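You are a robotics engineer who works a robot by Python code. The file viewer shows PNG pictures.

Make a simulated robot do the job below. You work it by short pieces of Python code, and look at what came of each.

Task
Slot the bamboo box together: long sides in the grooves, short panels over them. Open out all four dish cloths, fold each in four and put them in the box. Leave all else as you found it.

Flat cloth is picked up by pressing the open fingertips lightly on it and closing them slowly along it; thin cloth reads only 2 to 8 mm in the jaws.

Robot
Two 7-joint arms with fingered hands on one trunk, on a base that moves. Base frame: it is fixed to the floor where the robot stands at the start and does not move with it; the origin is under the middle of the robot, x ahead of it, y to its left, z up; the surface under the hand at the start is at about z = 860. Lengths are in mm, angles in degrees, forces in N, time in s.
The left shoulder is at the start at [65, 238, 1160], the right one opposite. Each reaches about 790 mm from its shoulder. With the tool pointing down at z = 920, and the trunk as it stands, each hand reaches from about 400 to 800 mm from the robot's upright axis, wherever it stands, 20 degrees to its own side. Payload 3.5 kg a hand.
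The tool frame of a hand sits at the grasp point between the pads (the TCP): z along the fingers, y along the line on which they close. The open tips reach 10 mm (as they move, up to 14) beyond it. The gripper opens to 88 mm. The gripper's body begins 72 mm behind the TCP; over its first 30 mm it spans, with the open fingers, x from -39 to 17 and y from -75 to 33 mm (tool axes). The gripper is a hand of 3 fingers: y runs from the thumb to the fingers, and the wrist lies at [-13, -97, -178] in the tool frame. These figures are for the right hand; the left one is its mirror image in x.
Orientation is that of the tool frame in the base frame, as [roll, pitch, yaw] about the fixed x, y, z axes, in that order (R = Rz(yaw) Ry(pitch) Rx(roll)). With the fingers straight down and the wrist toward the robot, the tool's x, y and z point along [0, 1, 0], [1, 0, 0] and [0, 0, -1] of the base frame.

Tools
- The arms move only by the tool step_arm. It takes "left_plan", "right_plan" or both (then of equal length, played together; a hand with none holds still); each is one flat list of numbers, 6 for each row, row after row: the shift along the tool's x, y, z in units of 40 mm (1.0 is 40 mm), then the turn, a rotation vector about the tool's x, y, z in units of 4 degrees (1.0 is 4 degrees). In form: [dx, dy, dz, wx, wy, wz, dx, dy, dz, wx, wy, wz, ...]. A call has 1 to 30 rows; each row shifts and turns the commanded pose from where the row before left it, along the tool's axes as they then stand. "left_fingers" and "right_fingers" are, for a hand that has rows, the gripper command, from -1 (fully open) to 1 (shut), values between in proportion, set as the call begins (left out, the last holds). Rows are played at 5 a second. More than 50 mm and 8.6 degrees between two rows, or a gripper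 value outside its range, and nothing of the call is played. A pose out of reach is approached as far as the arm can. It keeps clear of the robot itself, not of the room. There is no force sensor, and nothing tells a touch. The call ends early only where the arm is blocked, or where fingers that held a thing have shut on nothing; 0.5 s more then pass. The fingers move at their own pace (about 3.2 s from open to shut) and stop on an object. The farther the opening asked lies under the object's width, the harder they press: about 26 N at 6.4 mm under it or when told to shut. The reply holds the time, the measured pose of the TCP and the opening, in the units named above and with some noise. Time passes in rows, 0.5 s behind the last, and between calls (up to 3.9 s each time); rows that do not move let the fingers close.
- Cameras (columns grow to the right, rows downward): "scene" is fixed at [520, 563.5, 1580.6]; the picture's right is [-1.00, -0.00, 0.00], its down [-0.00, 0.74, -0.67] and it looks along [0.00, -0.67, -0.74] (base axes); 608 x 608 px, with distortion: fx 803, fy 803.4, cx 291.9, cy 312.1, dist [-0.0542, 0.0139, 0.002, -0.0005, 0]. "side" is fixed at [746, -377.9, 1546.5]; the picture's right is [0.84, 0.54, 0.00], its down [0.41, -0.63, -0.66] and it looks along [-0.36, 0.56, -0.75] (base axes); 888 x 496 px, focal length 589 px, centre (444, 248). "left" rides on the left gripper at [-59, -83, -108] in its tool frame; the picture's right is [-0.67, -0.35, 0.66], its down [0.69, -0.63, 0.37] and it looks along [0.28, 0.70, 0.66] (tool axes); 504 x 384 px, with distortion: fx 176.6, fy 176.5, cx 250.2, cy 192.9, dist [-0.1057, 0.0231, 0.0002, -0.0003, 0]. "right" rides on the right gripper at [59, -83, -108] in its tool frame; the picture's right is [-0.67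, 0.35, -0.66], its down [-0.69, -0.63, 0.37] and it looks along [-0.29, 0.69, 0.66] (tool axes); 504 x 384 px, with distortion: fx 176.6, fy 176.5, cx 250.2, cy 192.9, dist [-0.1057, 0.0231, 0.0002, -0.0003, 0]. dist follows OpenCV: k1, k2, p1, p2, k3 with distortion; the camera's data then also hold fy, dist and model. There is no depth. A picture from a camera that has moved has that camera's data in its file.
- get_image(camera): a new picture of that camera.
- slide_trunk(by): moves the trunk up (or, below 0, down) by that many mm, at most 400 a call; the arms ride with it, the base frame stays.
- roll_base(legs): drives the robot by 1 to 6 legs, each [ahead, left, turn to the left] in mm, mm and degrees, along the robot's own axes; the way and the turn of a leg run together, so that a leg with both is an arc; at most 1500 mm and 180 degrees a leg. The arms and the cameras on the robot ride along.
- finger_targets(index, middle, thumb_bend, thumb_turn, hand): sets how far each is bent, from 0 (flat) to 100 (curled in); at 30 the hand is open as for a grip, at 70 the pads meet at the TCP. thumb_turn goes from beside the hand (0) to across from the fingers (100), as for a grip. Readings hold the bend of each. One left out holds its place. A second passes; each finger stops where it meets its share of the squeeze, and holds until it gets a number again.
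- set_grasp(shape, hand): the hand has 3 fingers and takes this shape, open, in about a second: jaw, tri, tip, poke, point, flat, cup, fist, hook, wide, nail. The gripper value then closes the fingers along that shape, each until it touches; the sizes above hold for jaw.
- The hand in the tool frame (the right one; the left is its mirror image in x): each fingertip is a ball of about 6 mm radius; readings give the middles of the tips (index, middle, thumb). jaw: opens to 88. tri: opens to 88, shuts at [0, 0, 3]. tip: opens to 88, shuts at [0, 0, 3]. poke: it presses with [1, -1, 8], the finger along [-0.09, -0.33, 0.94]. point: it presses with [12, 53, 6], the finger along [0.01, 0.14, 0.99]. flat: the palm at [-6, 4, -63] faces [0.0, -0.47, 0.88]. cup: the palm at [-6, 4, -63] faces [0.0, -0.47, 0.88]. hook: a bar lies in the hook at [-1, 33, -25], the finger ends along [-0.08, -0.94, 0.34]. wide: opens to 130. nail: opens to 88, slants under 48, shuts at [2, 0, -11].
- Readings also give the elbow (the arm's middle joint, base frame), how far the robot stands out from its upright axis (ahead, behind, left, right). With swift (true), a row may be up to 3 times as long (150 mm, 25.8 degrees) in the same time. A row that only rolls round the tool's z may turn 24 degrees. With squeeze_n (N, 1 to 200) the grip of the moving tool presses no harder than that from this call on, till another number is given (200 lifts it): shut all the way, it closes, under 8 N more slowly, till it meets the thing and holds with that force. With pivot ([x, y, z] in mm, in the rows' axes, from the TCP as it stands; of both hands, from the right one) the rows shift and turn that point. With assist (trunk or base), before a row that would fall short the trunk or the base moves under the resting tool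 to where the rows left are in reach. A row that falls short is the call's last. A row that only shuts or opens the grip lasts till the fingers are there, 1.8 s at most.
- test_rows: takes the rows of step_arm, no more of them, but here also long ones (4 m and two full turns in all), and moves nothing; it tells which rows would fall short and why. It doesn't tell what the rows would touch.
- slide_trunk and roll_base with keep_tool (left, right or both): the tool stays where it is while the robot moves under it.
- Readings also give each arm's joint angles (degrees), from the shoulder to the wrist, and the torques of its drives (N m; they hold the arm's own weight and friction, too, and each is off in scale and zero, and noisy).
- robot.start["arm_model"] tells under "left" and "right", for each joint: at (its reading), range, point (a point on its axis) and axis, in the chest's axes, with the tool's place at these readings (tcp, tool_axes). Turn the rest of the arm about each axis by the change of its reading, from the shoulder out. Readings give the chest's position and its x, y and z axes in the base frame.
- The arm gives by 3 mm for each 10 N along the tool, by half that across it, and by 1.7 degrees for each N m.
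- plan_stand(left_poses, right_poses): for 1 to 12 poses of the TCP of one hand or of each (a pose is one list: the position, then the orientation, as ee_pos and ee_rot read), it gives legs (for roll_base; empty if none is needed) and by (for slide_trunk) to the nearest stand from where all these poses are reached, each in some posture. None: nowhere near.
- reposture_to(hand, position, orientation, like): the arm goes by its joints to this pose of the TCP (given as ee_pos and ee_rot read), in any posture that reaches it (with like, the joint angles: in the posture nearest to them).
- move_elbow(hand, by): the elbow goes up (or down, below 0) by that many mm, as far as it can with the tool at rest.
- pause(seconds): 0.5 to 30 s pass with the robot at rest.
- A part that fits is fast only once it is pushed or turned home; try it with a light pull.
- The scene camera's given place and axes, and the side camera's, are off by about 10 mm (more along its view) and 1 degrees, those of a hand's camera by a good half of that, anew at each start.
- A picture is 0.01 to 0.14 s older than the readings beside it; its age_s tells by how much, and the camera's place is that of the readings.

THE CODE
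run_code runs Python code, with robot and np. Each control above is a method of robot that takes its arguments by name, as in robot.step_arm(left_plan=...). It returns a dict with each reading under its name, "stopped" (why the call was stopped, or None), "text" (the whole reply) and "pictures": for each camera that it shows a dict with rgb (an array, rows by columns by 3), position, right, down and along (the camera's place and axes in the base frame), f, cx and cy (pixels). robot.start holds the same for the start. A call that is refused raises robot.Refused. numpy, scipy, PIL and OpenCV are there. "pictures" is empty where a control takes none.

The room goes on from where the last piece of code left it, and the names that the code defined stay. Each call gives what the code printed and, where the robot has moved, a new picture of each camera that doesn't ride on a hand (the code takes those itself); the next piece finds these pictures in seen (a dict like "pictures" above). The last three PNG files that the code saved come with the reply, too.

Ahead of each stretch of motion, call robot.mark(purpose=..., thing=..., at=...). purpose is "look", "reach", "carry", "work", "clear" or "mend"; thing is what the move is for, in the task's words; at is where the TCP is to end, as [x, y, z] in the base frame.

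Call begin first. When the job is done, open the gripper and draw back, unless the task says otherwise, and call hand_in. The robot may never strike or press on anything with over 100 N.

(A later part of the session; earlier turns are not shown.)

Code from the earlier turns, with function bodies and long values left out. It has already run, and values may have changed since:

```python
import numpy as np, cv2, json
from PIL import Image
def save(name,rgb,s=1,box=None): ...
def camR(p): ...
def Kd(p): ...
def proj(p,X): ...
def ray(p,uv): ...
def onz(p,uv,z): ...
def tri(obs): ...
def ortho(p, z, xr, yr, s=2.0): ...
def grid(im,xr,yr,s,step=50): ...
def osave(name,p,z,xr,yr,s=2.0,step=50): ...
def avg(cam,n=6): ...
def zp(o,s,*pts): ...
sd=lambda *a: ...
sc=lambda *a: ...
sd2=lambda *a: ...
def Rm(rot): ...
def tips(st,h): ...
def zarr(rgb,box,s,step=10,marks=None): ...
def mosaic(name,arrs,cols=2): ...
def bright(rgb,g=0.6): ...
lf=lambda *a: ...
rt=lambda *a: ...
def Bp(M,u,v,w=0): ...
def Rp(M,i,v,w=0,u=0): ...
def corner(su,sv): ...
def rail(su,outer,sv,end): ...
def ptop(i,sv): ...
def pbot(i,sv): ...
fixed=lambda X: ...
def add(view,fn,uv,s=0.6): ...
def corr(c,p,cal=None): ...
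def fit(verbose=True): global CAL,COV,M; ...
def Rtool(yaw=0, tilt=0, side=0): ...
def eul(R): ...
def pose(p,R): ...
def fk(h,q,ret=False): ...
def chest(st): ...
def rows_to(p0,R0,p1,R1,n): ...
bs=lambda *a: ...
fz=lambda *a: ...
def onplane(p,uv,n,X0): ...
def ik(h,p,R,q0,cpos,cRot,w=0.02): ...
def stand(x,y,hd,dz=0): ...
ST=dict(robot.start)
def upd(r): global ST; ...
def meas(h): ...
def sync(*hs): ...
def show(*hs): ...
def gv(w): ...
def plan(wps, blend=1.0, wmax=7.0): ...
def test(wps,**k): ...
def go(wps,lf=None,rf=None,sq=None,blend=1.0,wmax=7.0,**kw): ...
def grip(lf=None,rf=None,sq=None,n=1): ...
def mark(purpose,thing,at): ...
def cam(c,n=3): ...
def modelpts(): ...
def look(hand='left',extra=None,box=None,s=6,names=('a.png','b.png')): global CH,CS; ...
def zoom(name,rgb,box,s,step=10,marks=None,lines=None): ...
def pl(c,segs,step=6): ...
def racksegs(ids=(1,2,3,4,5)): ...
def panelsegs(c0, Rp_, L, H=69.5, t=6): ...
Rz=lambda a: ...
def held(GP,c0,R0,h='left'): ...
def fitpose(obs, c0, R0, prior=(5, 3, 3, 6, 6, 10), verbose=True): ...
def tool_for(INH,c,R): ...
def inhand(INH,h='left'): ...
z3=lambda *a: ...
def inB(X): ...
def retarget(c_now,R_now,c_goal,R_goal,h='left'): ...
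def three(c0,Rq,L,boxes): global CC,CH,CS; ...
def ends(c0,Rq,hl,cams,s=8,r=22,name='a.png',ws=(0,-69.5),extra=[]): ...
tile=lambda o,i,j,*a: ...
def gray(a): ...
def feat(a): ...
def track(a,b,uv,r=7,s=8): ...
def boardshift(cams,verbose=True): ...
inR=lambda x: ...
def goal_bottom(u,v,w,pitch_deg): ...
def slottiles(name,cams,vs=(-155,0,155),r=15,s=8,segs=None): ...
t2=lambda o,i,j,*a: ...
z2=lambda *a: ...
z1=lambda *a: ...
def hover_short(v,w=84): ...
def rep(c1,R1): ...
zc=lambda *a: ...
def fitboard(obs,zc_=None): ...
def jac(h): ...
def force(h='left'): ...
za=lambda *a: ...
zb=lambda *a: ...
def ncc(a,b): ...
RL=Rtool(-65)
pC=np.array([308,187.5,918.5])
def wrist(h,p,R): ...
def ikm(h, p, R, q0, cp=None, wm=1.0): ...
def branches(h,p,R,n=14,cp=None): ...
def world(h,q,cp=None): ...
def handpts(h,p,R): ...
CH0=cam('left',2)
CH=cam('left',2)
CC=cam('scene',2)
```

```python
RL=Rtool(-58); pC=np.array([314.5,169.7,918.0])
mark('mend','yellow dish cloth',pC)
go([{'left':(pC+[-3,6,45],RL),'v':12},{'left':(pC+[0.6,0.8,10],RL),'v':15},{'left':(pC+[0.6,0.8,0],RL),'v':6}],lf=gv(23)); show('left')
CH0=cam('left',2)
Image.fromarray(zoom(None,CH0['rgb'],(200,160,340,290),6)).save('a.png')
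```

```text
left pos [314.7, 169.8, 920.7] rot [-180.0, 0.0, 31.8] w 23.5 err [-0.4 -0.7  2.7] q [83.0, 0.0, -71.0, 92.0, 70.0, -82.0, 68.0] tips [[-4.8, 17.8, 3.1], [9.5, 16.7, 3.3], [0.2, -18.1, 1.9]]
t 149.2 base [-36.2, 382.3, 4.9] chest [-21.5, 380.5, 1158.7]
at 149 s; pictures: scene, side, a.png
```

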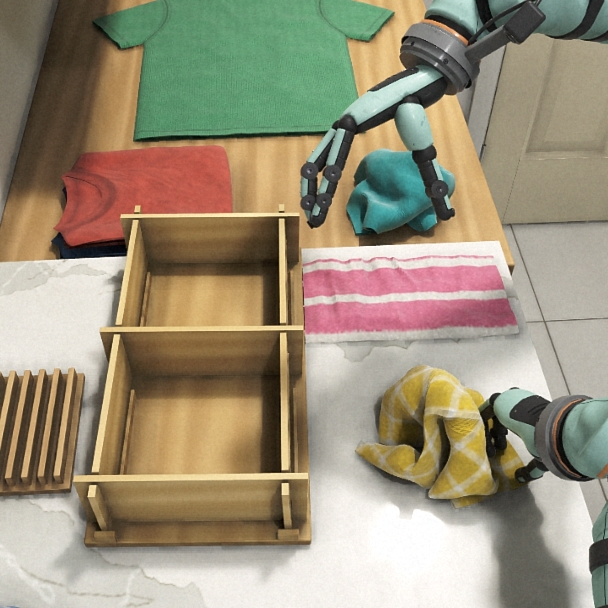

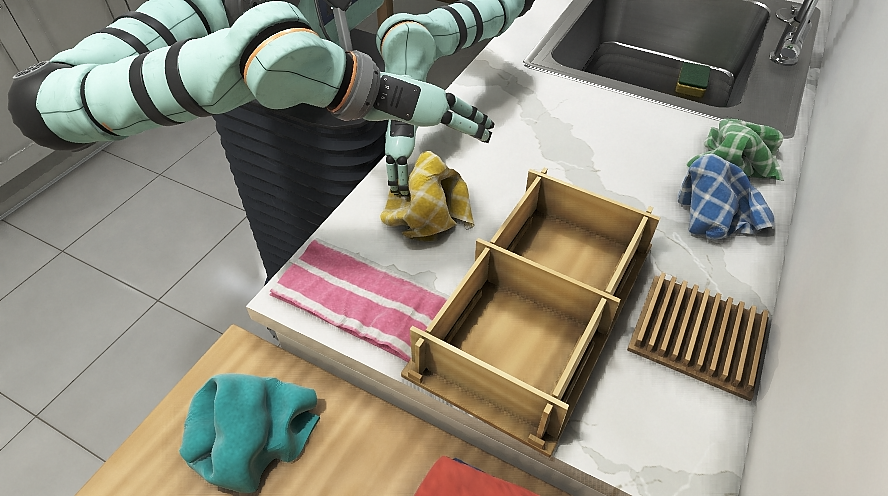

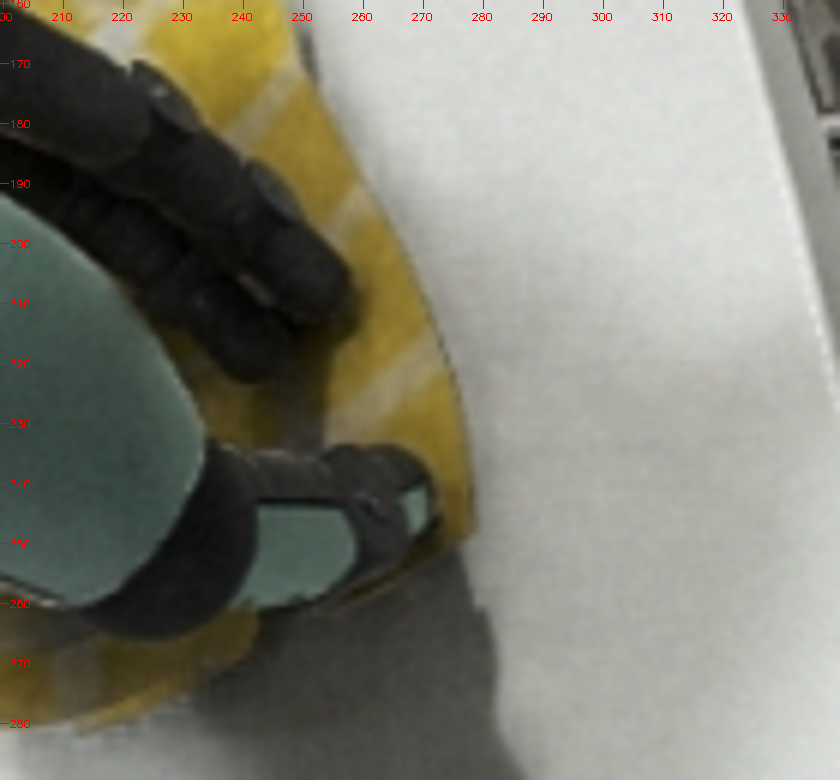

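```python
grip(lf=1,sq=7); show('left'); print(ST['left_bend'])
CH=cam('left',2); CC=cam('scene',2)
mosaic('a.png',[zoom(None,CH['rgb'],(200,160,340,290),5),zoom(None,CC['rgb'],(440,380,580,510),5)])
```

```text
left pos [314.3, 170.2, 921.4] rot [-179.8, -0.1, 31.8] w 0.0 err [-0.8 -0.3  3.4] q [83.0, 0.0, -71.0, 92.0, 70.0, -83.0, 68.0] tips [[-4.8, 5.2, 3.6], [9.0, 3.0, 4.0], [-0.4, -8.7, 3.6]]
t 151.0 base [-36.3, 382.4, 4.9] chest [-22.0, 380.8, 1158.6]
[68.0, 71.0, 70.0, 100.0]
at 151 s; pictures: scene, side, a.png
```

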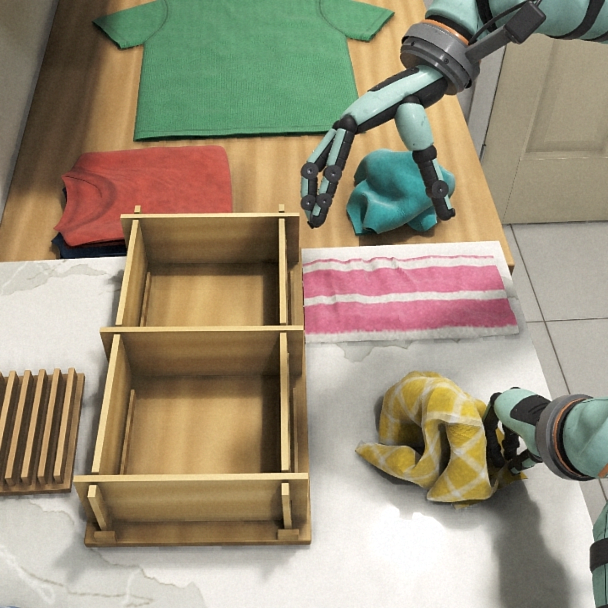

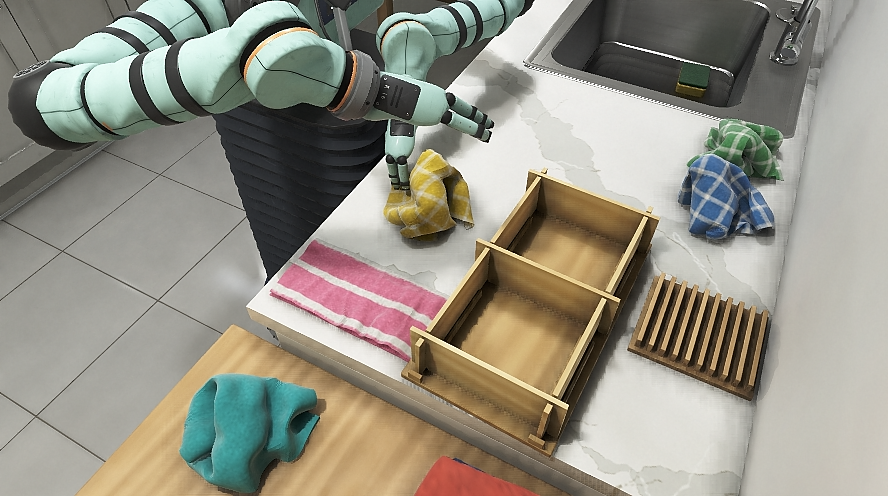

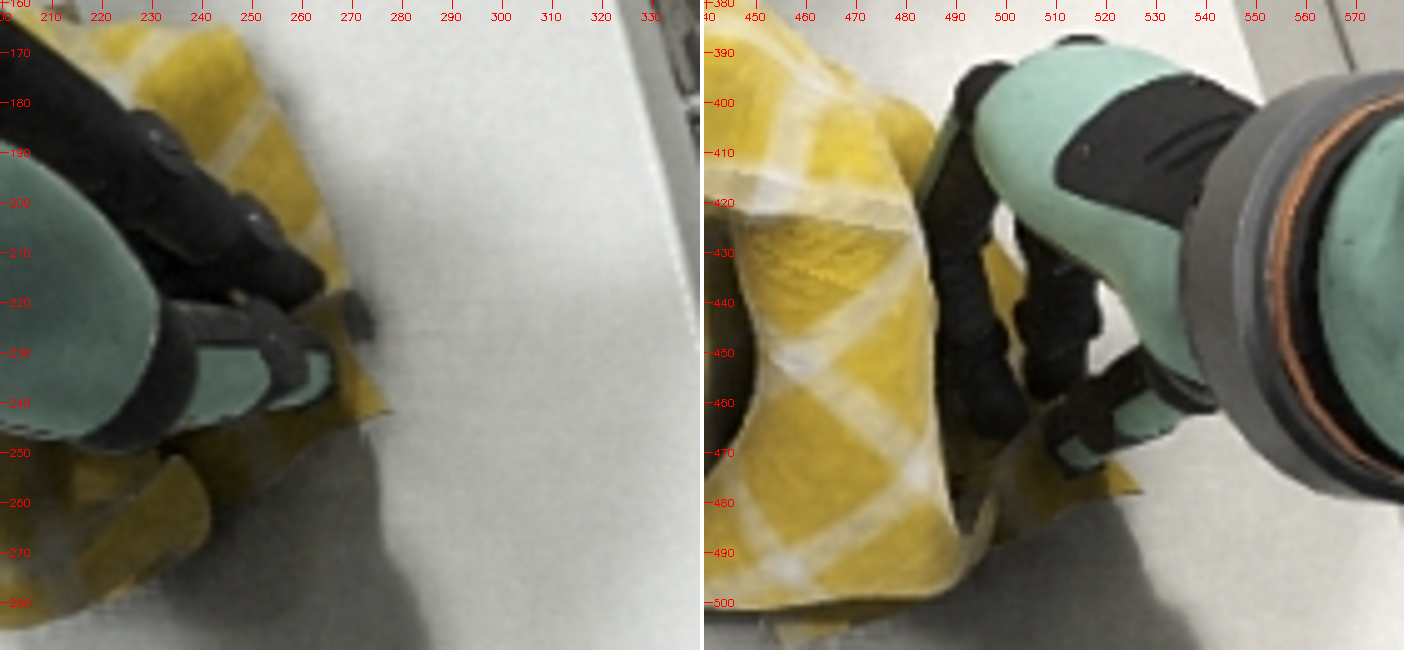

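```python
mark('carry','yellow dish cloth',[450,400,1260])
go([{'left':(pC+[1,1,15],RL),'v':8},{'left':(pC+[10,20,90],RL),'v':25}]); show('left')
CH=cam('left',2); CC=cam('scene',2)
mosaic('a.png',[zoom(None,CH['rgb'],(200,160,340,290),5),zoom(None,CC['rgb'],(420,370,560,500),5)])
```

```text
left pos [324.0, 189.1, 1006.9] rot [-179.8, -0.1, 31.9] w 0.0 err [-0.5 -0.6 -1.1] q [91.0, 6.0, -63.0, 97.0, 83.0, -90.0, 71.0] tips [[-4.8, 5.2, 3.6], [8.9, 4.7, 4.0], [-0.4, -8.7, 3.6]]
t 152.6 base [-36.2, 382.3, 4.9] chest [-20.5, 379.9, 1158.5]
at 153 s; pictures: scene, side, a.png
```

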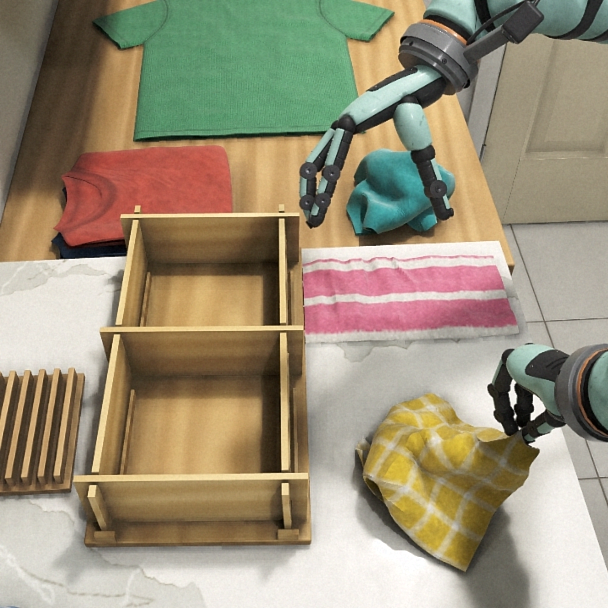

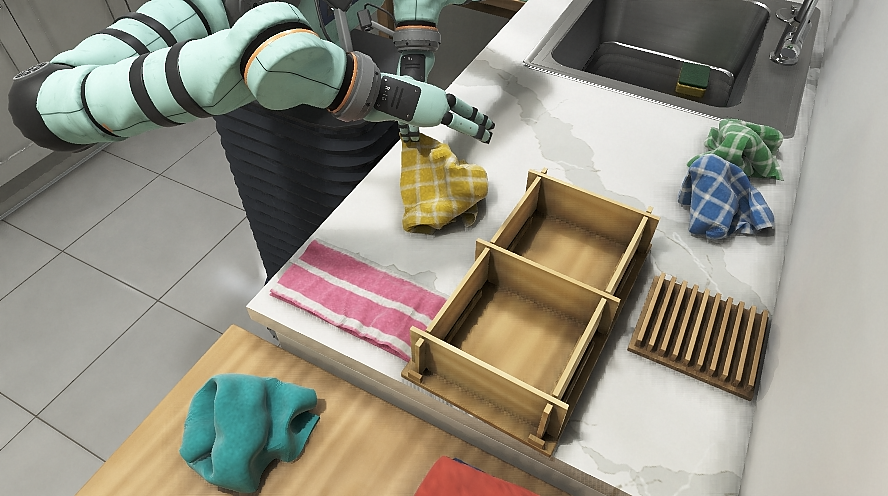

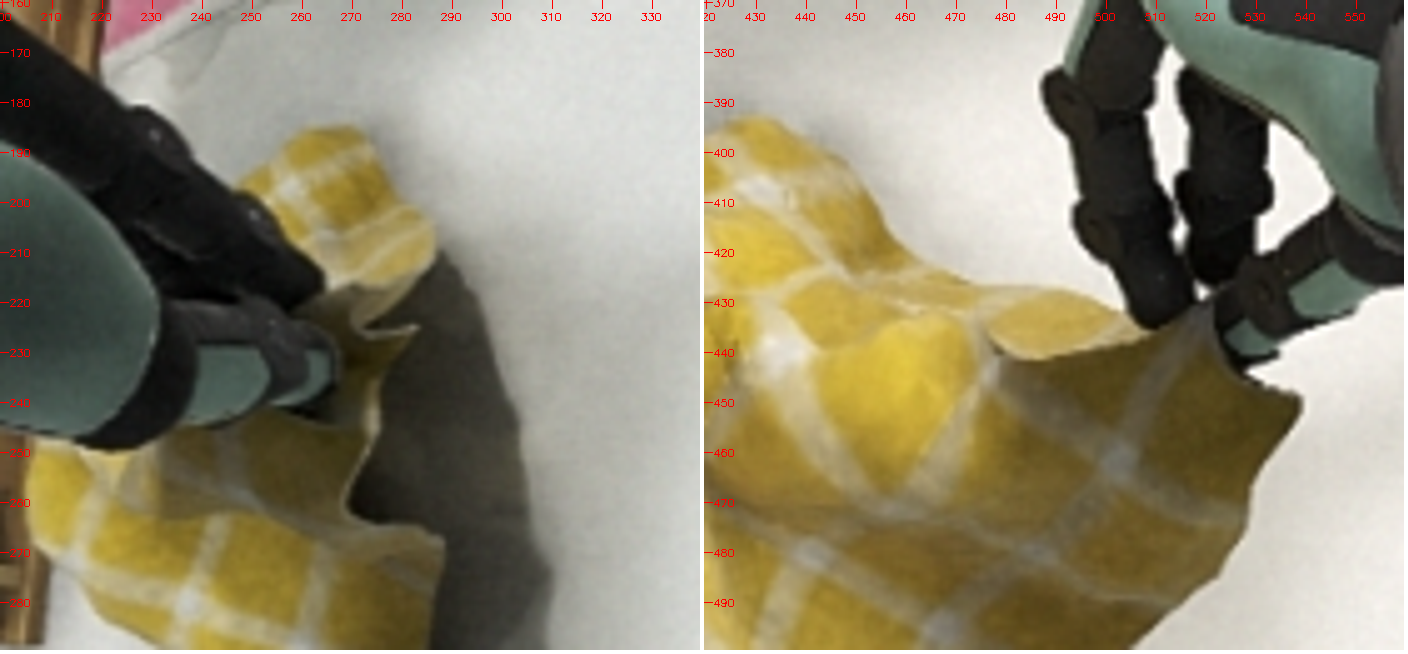

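```python
wps=[{'left':([370,300,1140],Rtool(-35,5)),'v':35},{'left':([440,400,1235],Rtool(-10,15)),'v':30}]
if test(wps):
    go(wps); show('left')
CS=cam('side',3); CC=cam('scene',3); CH=cam('left',2); CR=cam('right',3)
mosaic('a.png',[cv2.resize(CH['rgb'],None,fx=2,fy=2,interpolation=cv2.INTER_CUBIC),cv2.resize(CR['rgb'],None,fx=2,fy=2,interpolation=cv2.INTER_CUBIC)],1)
```

```text
12 rows: every row is in reach
left pos [439.3, 398.4, 1234.4] rot [164.9, -0.5, 79.6] w 0.0 err [-0.7 -1.6 -0.6] q [112.0, 42.0, -55.0, 107.0, 104.0, -114.0, 109.0] tips [[-4.8, 5.2, 3.6], [8.9, 4.7, 4.0], [-0.1, -6.8, 3.1]]
t 156.6 base [-36.2, 382.3, 4.9] chest [-20.2, 380.8, 1158.1]
at 160 s; pictures: scene, side, a.png
```

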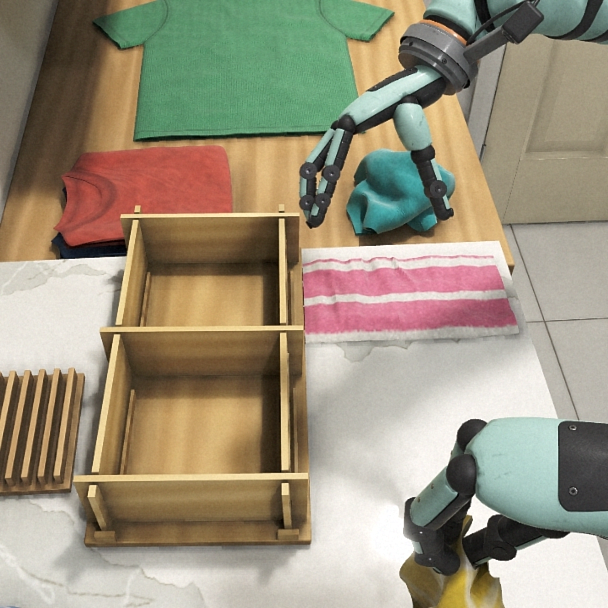

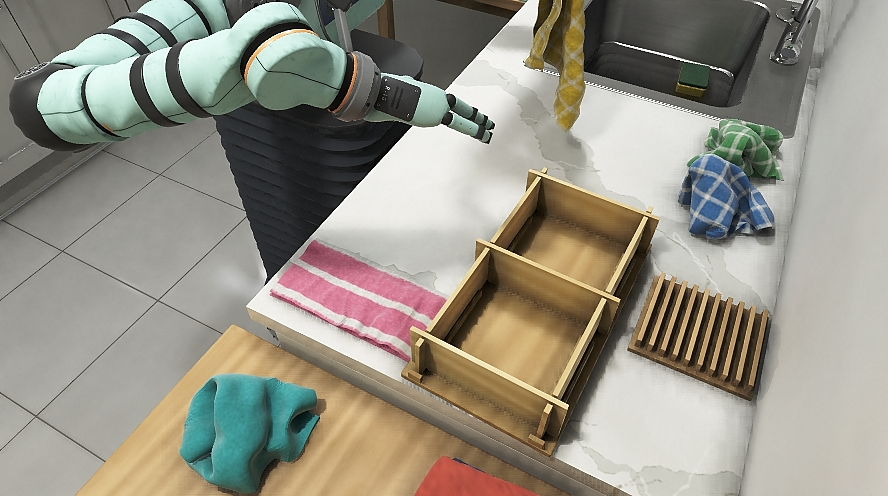

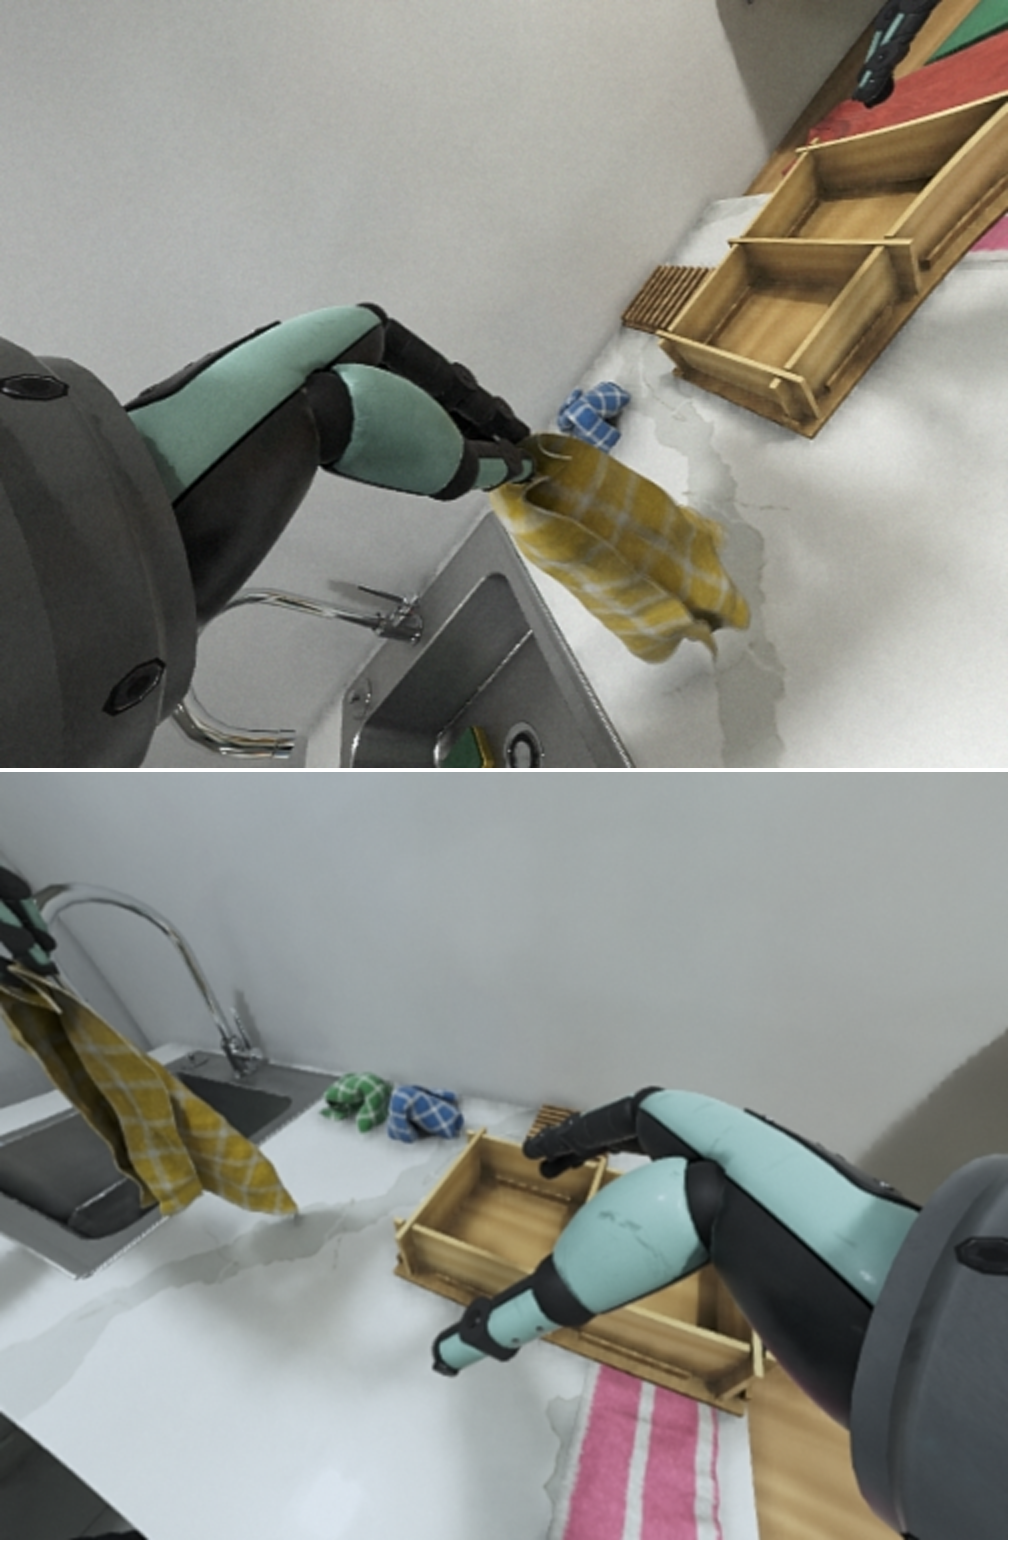

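```python
def virt(c,X,half=170,n=680,up=(0,0,1.)):
    # upright pinhole view from camera c toward X; returns a camera-like dict + mapping
    o=np.array(c['position']); a=np.array(X,float)-o; d=np.linalg.norm(a); a/=d
    r=np.cross(a,up); r/=np.linalg.norm(r); dn=np.cross(a,r); f=n/2*d/half
    u,v=np.meshgrid(np.arange(n)-n/2,np.arange(n)-n/2)
    W=o+100*(a+u[...,None]/f*r+v[...,None]/f*dn)
    uv=proj(c,W).astype(np.float32)
    cc=(W-o)@camR(c).T; uv[(cc[...,2]<=0)|((cc[...,0]**2+cc[...,1]**2)>(2.6*cc[...,2])**2)]=-10
    im=cv2.remap(c['rgb'],uv[...,0],uv[...,1],cv2.INTER_CUBIC)
    return dict(im=im,c=c,o=o,a=a,r=r,dn=dn,f=f,n=n)
def vpx(V,q): # virtual px -> (cam,uv)
    return (V['c'],proj(V['c'],V['o']+100*(V['a']+(q[0]-V['n']/2)/V['f']*V['r']+(q[1]-V['n']/2)/V['f']*V['dn'])))
def vproj(V,X):
    d=np.array(X,float)-V['o']; z=d@V['a']; return np.stack([d@V['r']/z,d@V['dn']/z],-1)*V['f']+V['n']/2
def vdraw(V,marks=None,g=0.8,lines=None):
    a=bright(V['im'],g).copy()
    for k in range(0,V['n'],50):
        cv2.line(a,(k,0),(k,8),(255,0,0),1); cv2.line(a,(0,k),(8,k),(255,0,0),1)
        if k%100==0 and k: cv2.putText(a,str(k),(k-12,20),0,0.4,(255,0,0),1); cv2.putText(a,str(k),(10,k+4),0,0.4,(255,0,0),1)
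    if marks is not None:
        for m in np.reshape(vproj(V,np.reshape(marks,(-1,3))),(-1,2)):
            if np.abs(m).max()<3000: cv2.drawMarker(a,(int(round(m[0])),int(round(m[1]))),(255,0,255),cv2.MARKER_CROSS,9,1)
    return a
def views(X,half=170,names=('side','right','left'),marks=None,n=1,out='a.png',g=0.8,cols=2,new=True):
    global VV,PIC
    if new: PIC={k:cam(k,n) for k in names}
    VV=[virt(PIC[k],X,half,up=(0,0,1.) if abs((np.array(X)-PIC[k]['position'])[2])<0.9*np.linalg.norm(np.array(X)-PIC[k]['position']) else (1.,0,0)) for k in names]
    mosaic(out,[vdraw(V,marks,g) for V in VV],cols)
def vtri(*pts):
    # pts: (index of the view, (x,y) within that view)
    X,e=tri([vpx(VV[i],q) for i,q in pts]); return X.round(1),np.round(e,1).tolist()
views([440,400,1060],150,n=2)
print(robot.get_image(camera='side')['text'][:200])
```

```text
taken
at 160 s; pictures: a.png
```

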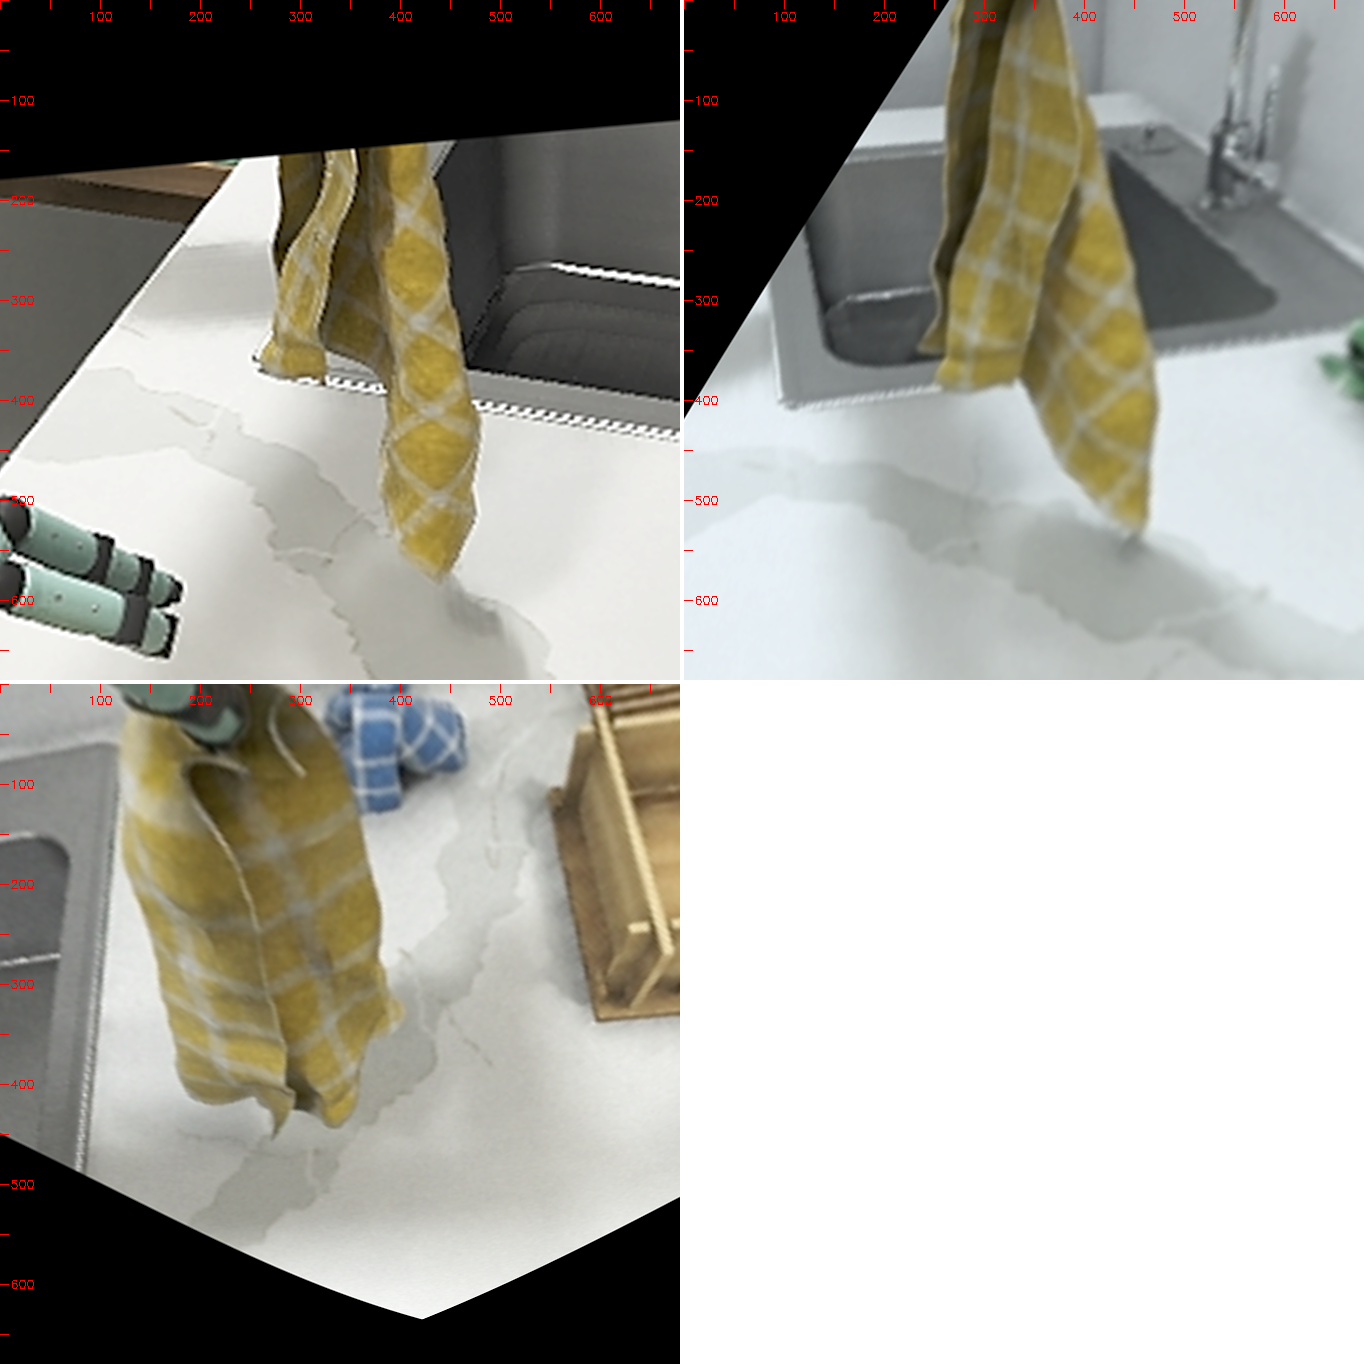

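```python
print('A',vtri((0,(442,580)),(1,(456,538)),(2,(403,330))))
print('D',vtri((0,(257,370)),(1,(254,389)),(2,(338,443))), vtri((1,(254,389)),(2,(338,443))), vtri((0,(257,370)),(1,(254,389))))
print('B',vtri((1,(234,348)),(2,(275,453))))
print('D edge bend',vtri((0,(325,378)),(1,(338,381))))
views([420,385,1030],60,n=1,out='a.png')
P1=PIC; views([420,385,1030],60,n=1,out='b.png')
print(np.abs(P1['side']['rgb'][:140,510:600].astype(int)-PIC['side']['rgb'][:140,510:600]).mean())
```

```text
A (array([494. , 378. , 956.3]), [[-2.4, 1.0], [0.1, -0.4], [-1.8, -0.2]])
D (array([ 400.1,  403.6, 1035.3]), [[1.3, -0.8], [-0.2, 0.9], [0.6, -0.3]]) (array([ 400.8,  404.5, 1035.8]), [[-0.2, 0.3], [-0.5, -0.4]]) (array([ 400.9,  397.9, 1038.7]), [[0.3, -0.9], [0.6, 0.6]])
B (array([ 395. ,  431.7, 1042.4]), [[-0.0, 0.0], [-0.1, -0.1]])
D edge bend (array([ 437.1,  389.3, 1045.7]), [[-0.0, 0.0], [-0.0, -0.0]])
0.7901058201058201
at 160 s; pictures: a.png, b.png
```

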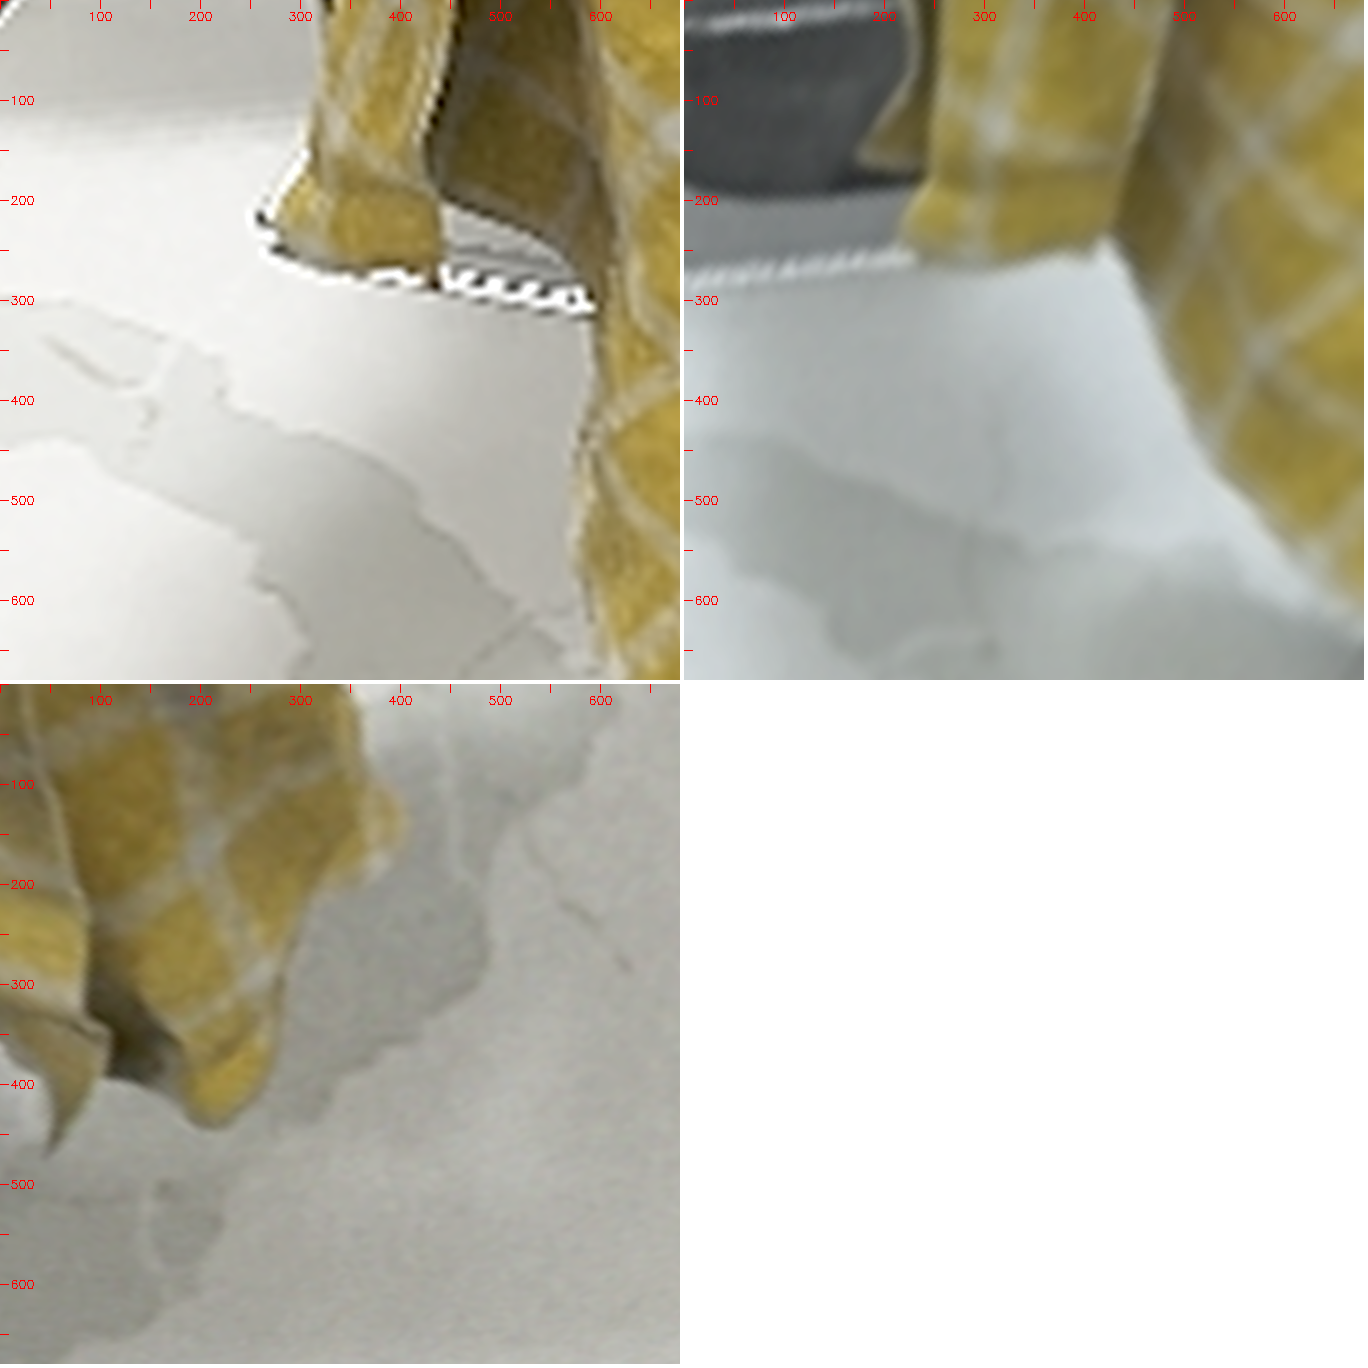

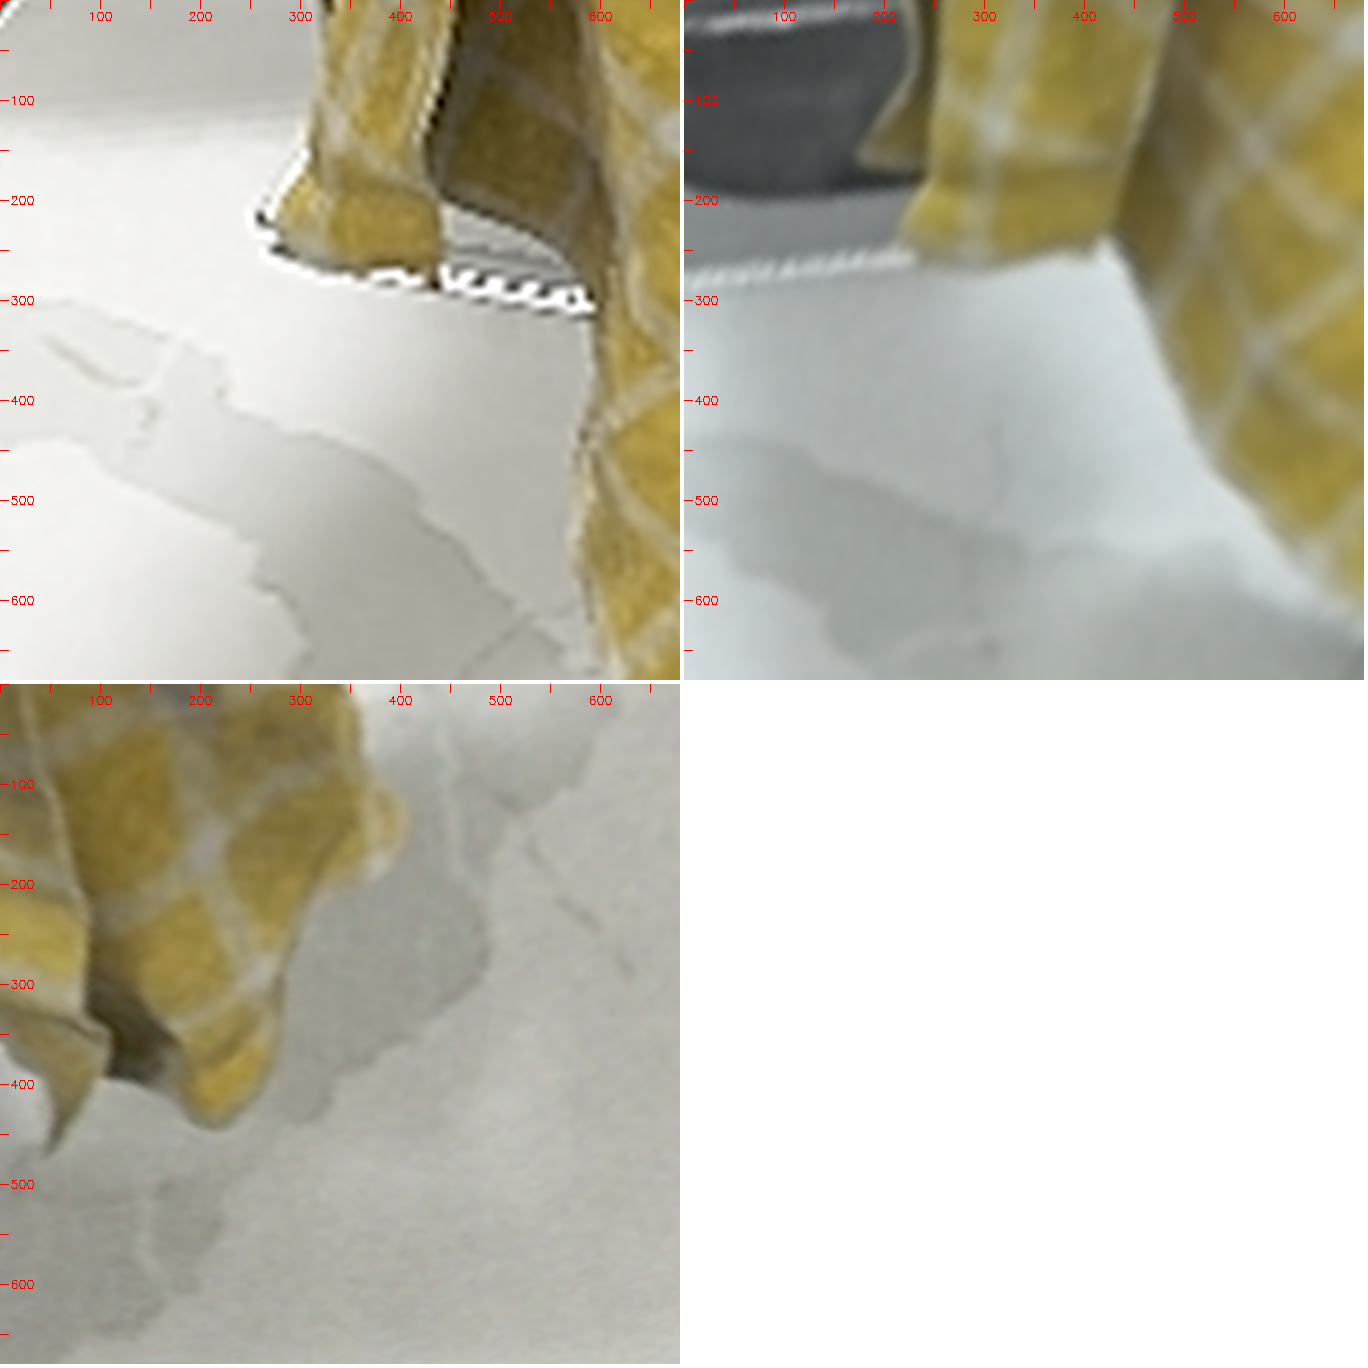

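```python
for ly,ry,sd_ in [(40,-35,85),(50,-25,85),(35,-45,85),(40,-35,70)]:
    RRr=Rtool(ry,0,sd_); Dn=np.array([480,390,0])+Rz(ly+10)@np.array([-39,5,1048.]) 
    pre=Dn-45*RRr[:,2]
    print(ly,ry,sd_,Dn.round(),end=' ')
    test([{'left':([480,390,1235],Rtool(ly,10)),'right':(pre,RRr)},{'right':(Dn+12*RRr[:,2],RRr)},{'left':([480,540,1200],Rtool(0,0)),'right':([480,345,1200],Rtool(0,0,0))}])
```

```text
40 -35 85 [ 451.  363. 1048.] 24 rows: right hand would fall short: row 7, 8 (row 7: joint 4 at its end (1 is at the shoulder); short by 30.0 mm and 7.0 degrees; another posture of the arm reaches the last pose; with assist the robot looks for a place from which the rows are in reach)
50 -25 85 [ 456.  359. 1048.] 24 rows: every row is in reach
35 -45 85 [ 449.  366. 1048.] 25 rows: right hand would fall short: row 6, 7, 8, 9, 10 (row 6: joint 4 at its end (1 is at the shoulder); short by 19.0 mm and 4.0 degrees; another posture of the arm reaches the last pose; with assist the robot looks for a place from which the rows are in reach)
40 -35 70 [ 451.  363. 1048.] 21 rows: right hand would fall short: row 6, 7, 8 (row 6: joint 4 at its end (1 is at the shoulder); short by 23.0 mm and 4.0 degrees; another posture of the arm reaches the last pose; with assist the robot looks for a place from which the rows are in reach)
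at 160 s; pictures: scene, side
```

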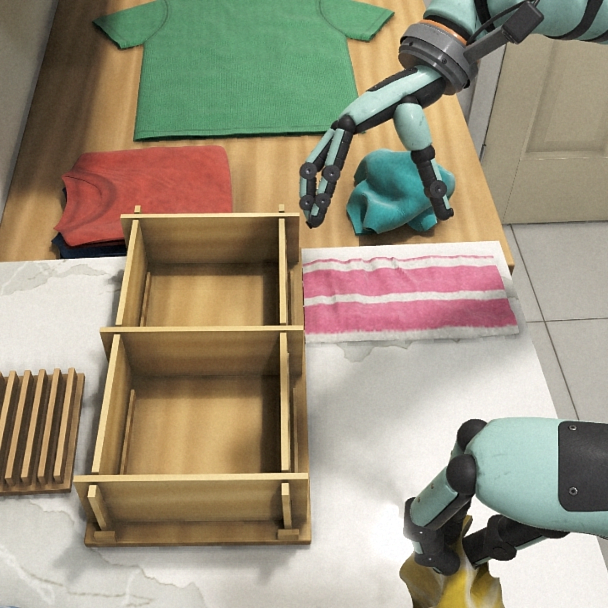

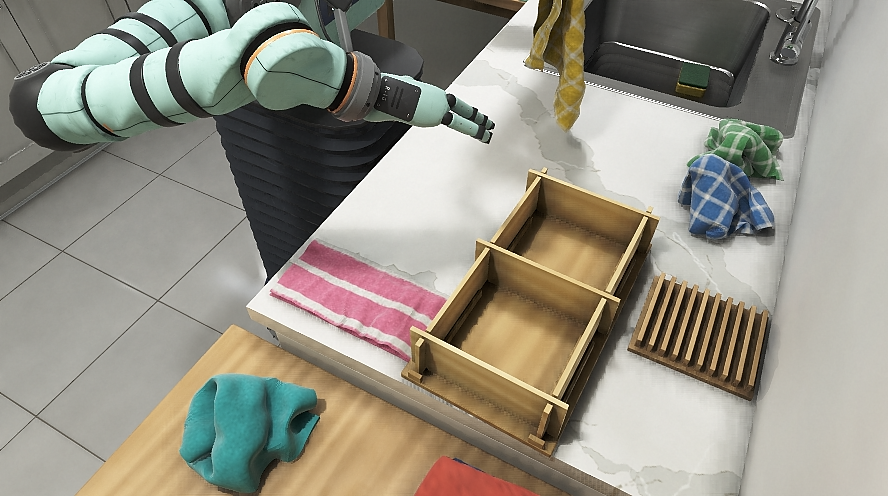

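```python
LH=(np.array([520,420,1235.]),Rtool(45,10))
RRr=Rtool(-32,0,85); Dn=np.array([520,420,0])+Rz(55)@np.array([-39,5,1048.]); pre=Dn-55*RRr[:,2]
w1=[{'left':LH,'right':(pre-40*RRr[:,2]+[0,0,15],Rtool(-28,0,80)),'w':6},{'right':(pre,RRr),'v':25}]
if test(w1+[{'right':(Dn+12*RRr[:,2],RRr)},{'left':([500,540,1200],Rtool(0,0)),'right':([500,345,1200],Rtool(0,0,0))}]):
    mark('reach','yellow dish cloth',Dn)
    go(w1,rf=gv(28)); show()
```

```text
27 rows: every row is in reach
left pos [519.4, 417.7, 1234.7] rot [169.8, -0.3, 134.7] w 0.0 err [-0.6 -2.3 -0.3] q [132.0, 22.0, -86.0, 62.0, 130.0, -135.0, 148.0] tips [[-4.8, 5.2, 3.6], [8.9, 4.7, 4.0], [1.2, -7.2, 2.3]]
right pos [463.9, 344.8, 1054.2] rot [-178.9, -84.8, 56.9] w 29.1 err [-0.6  0.3  1.4] q [24.0, 29.0, -28.0, 136.0, 7.0, -69.0, 147.0] tips [[5.5, 19.9, 4.0], [-7.9, 19.8, 3.0], [0.6, -19.9, 1.6]]
t 163.9 base [-36.3, 382.4, 4.9] chest [-20.3, 381.4, 1158.9]
at 164 s; pictures: scene, side
```

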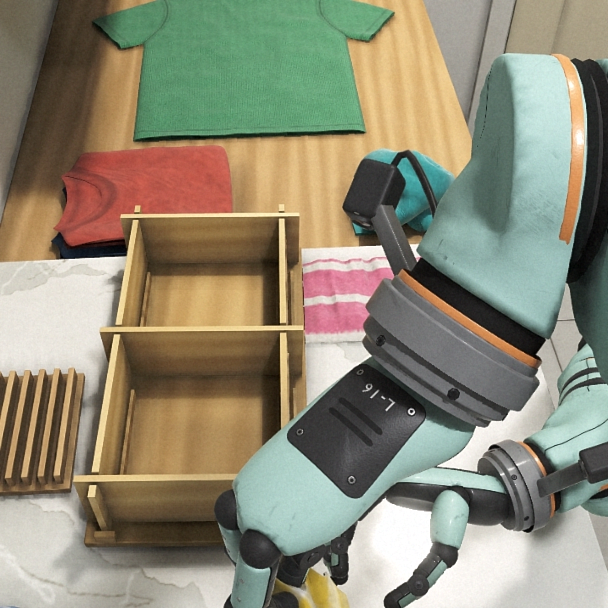

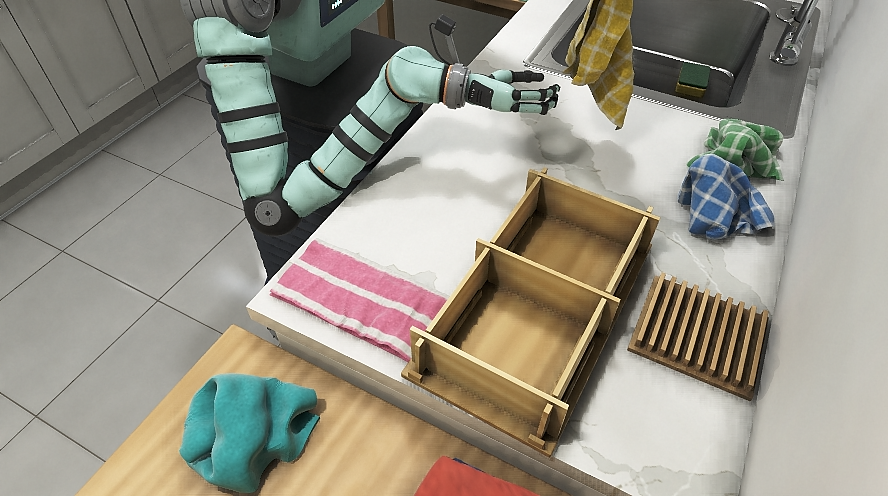

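```python
views(Dn,70,n=2,marks=np.vstack([tips(ST,'right'),Dn]))
```

```text
at 165 s; pictures: a.png
```

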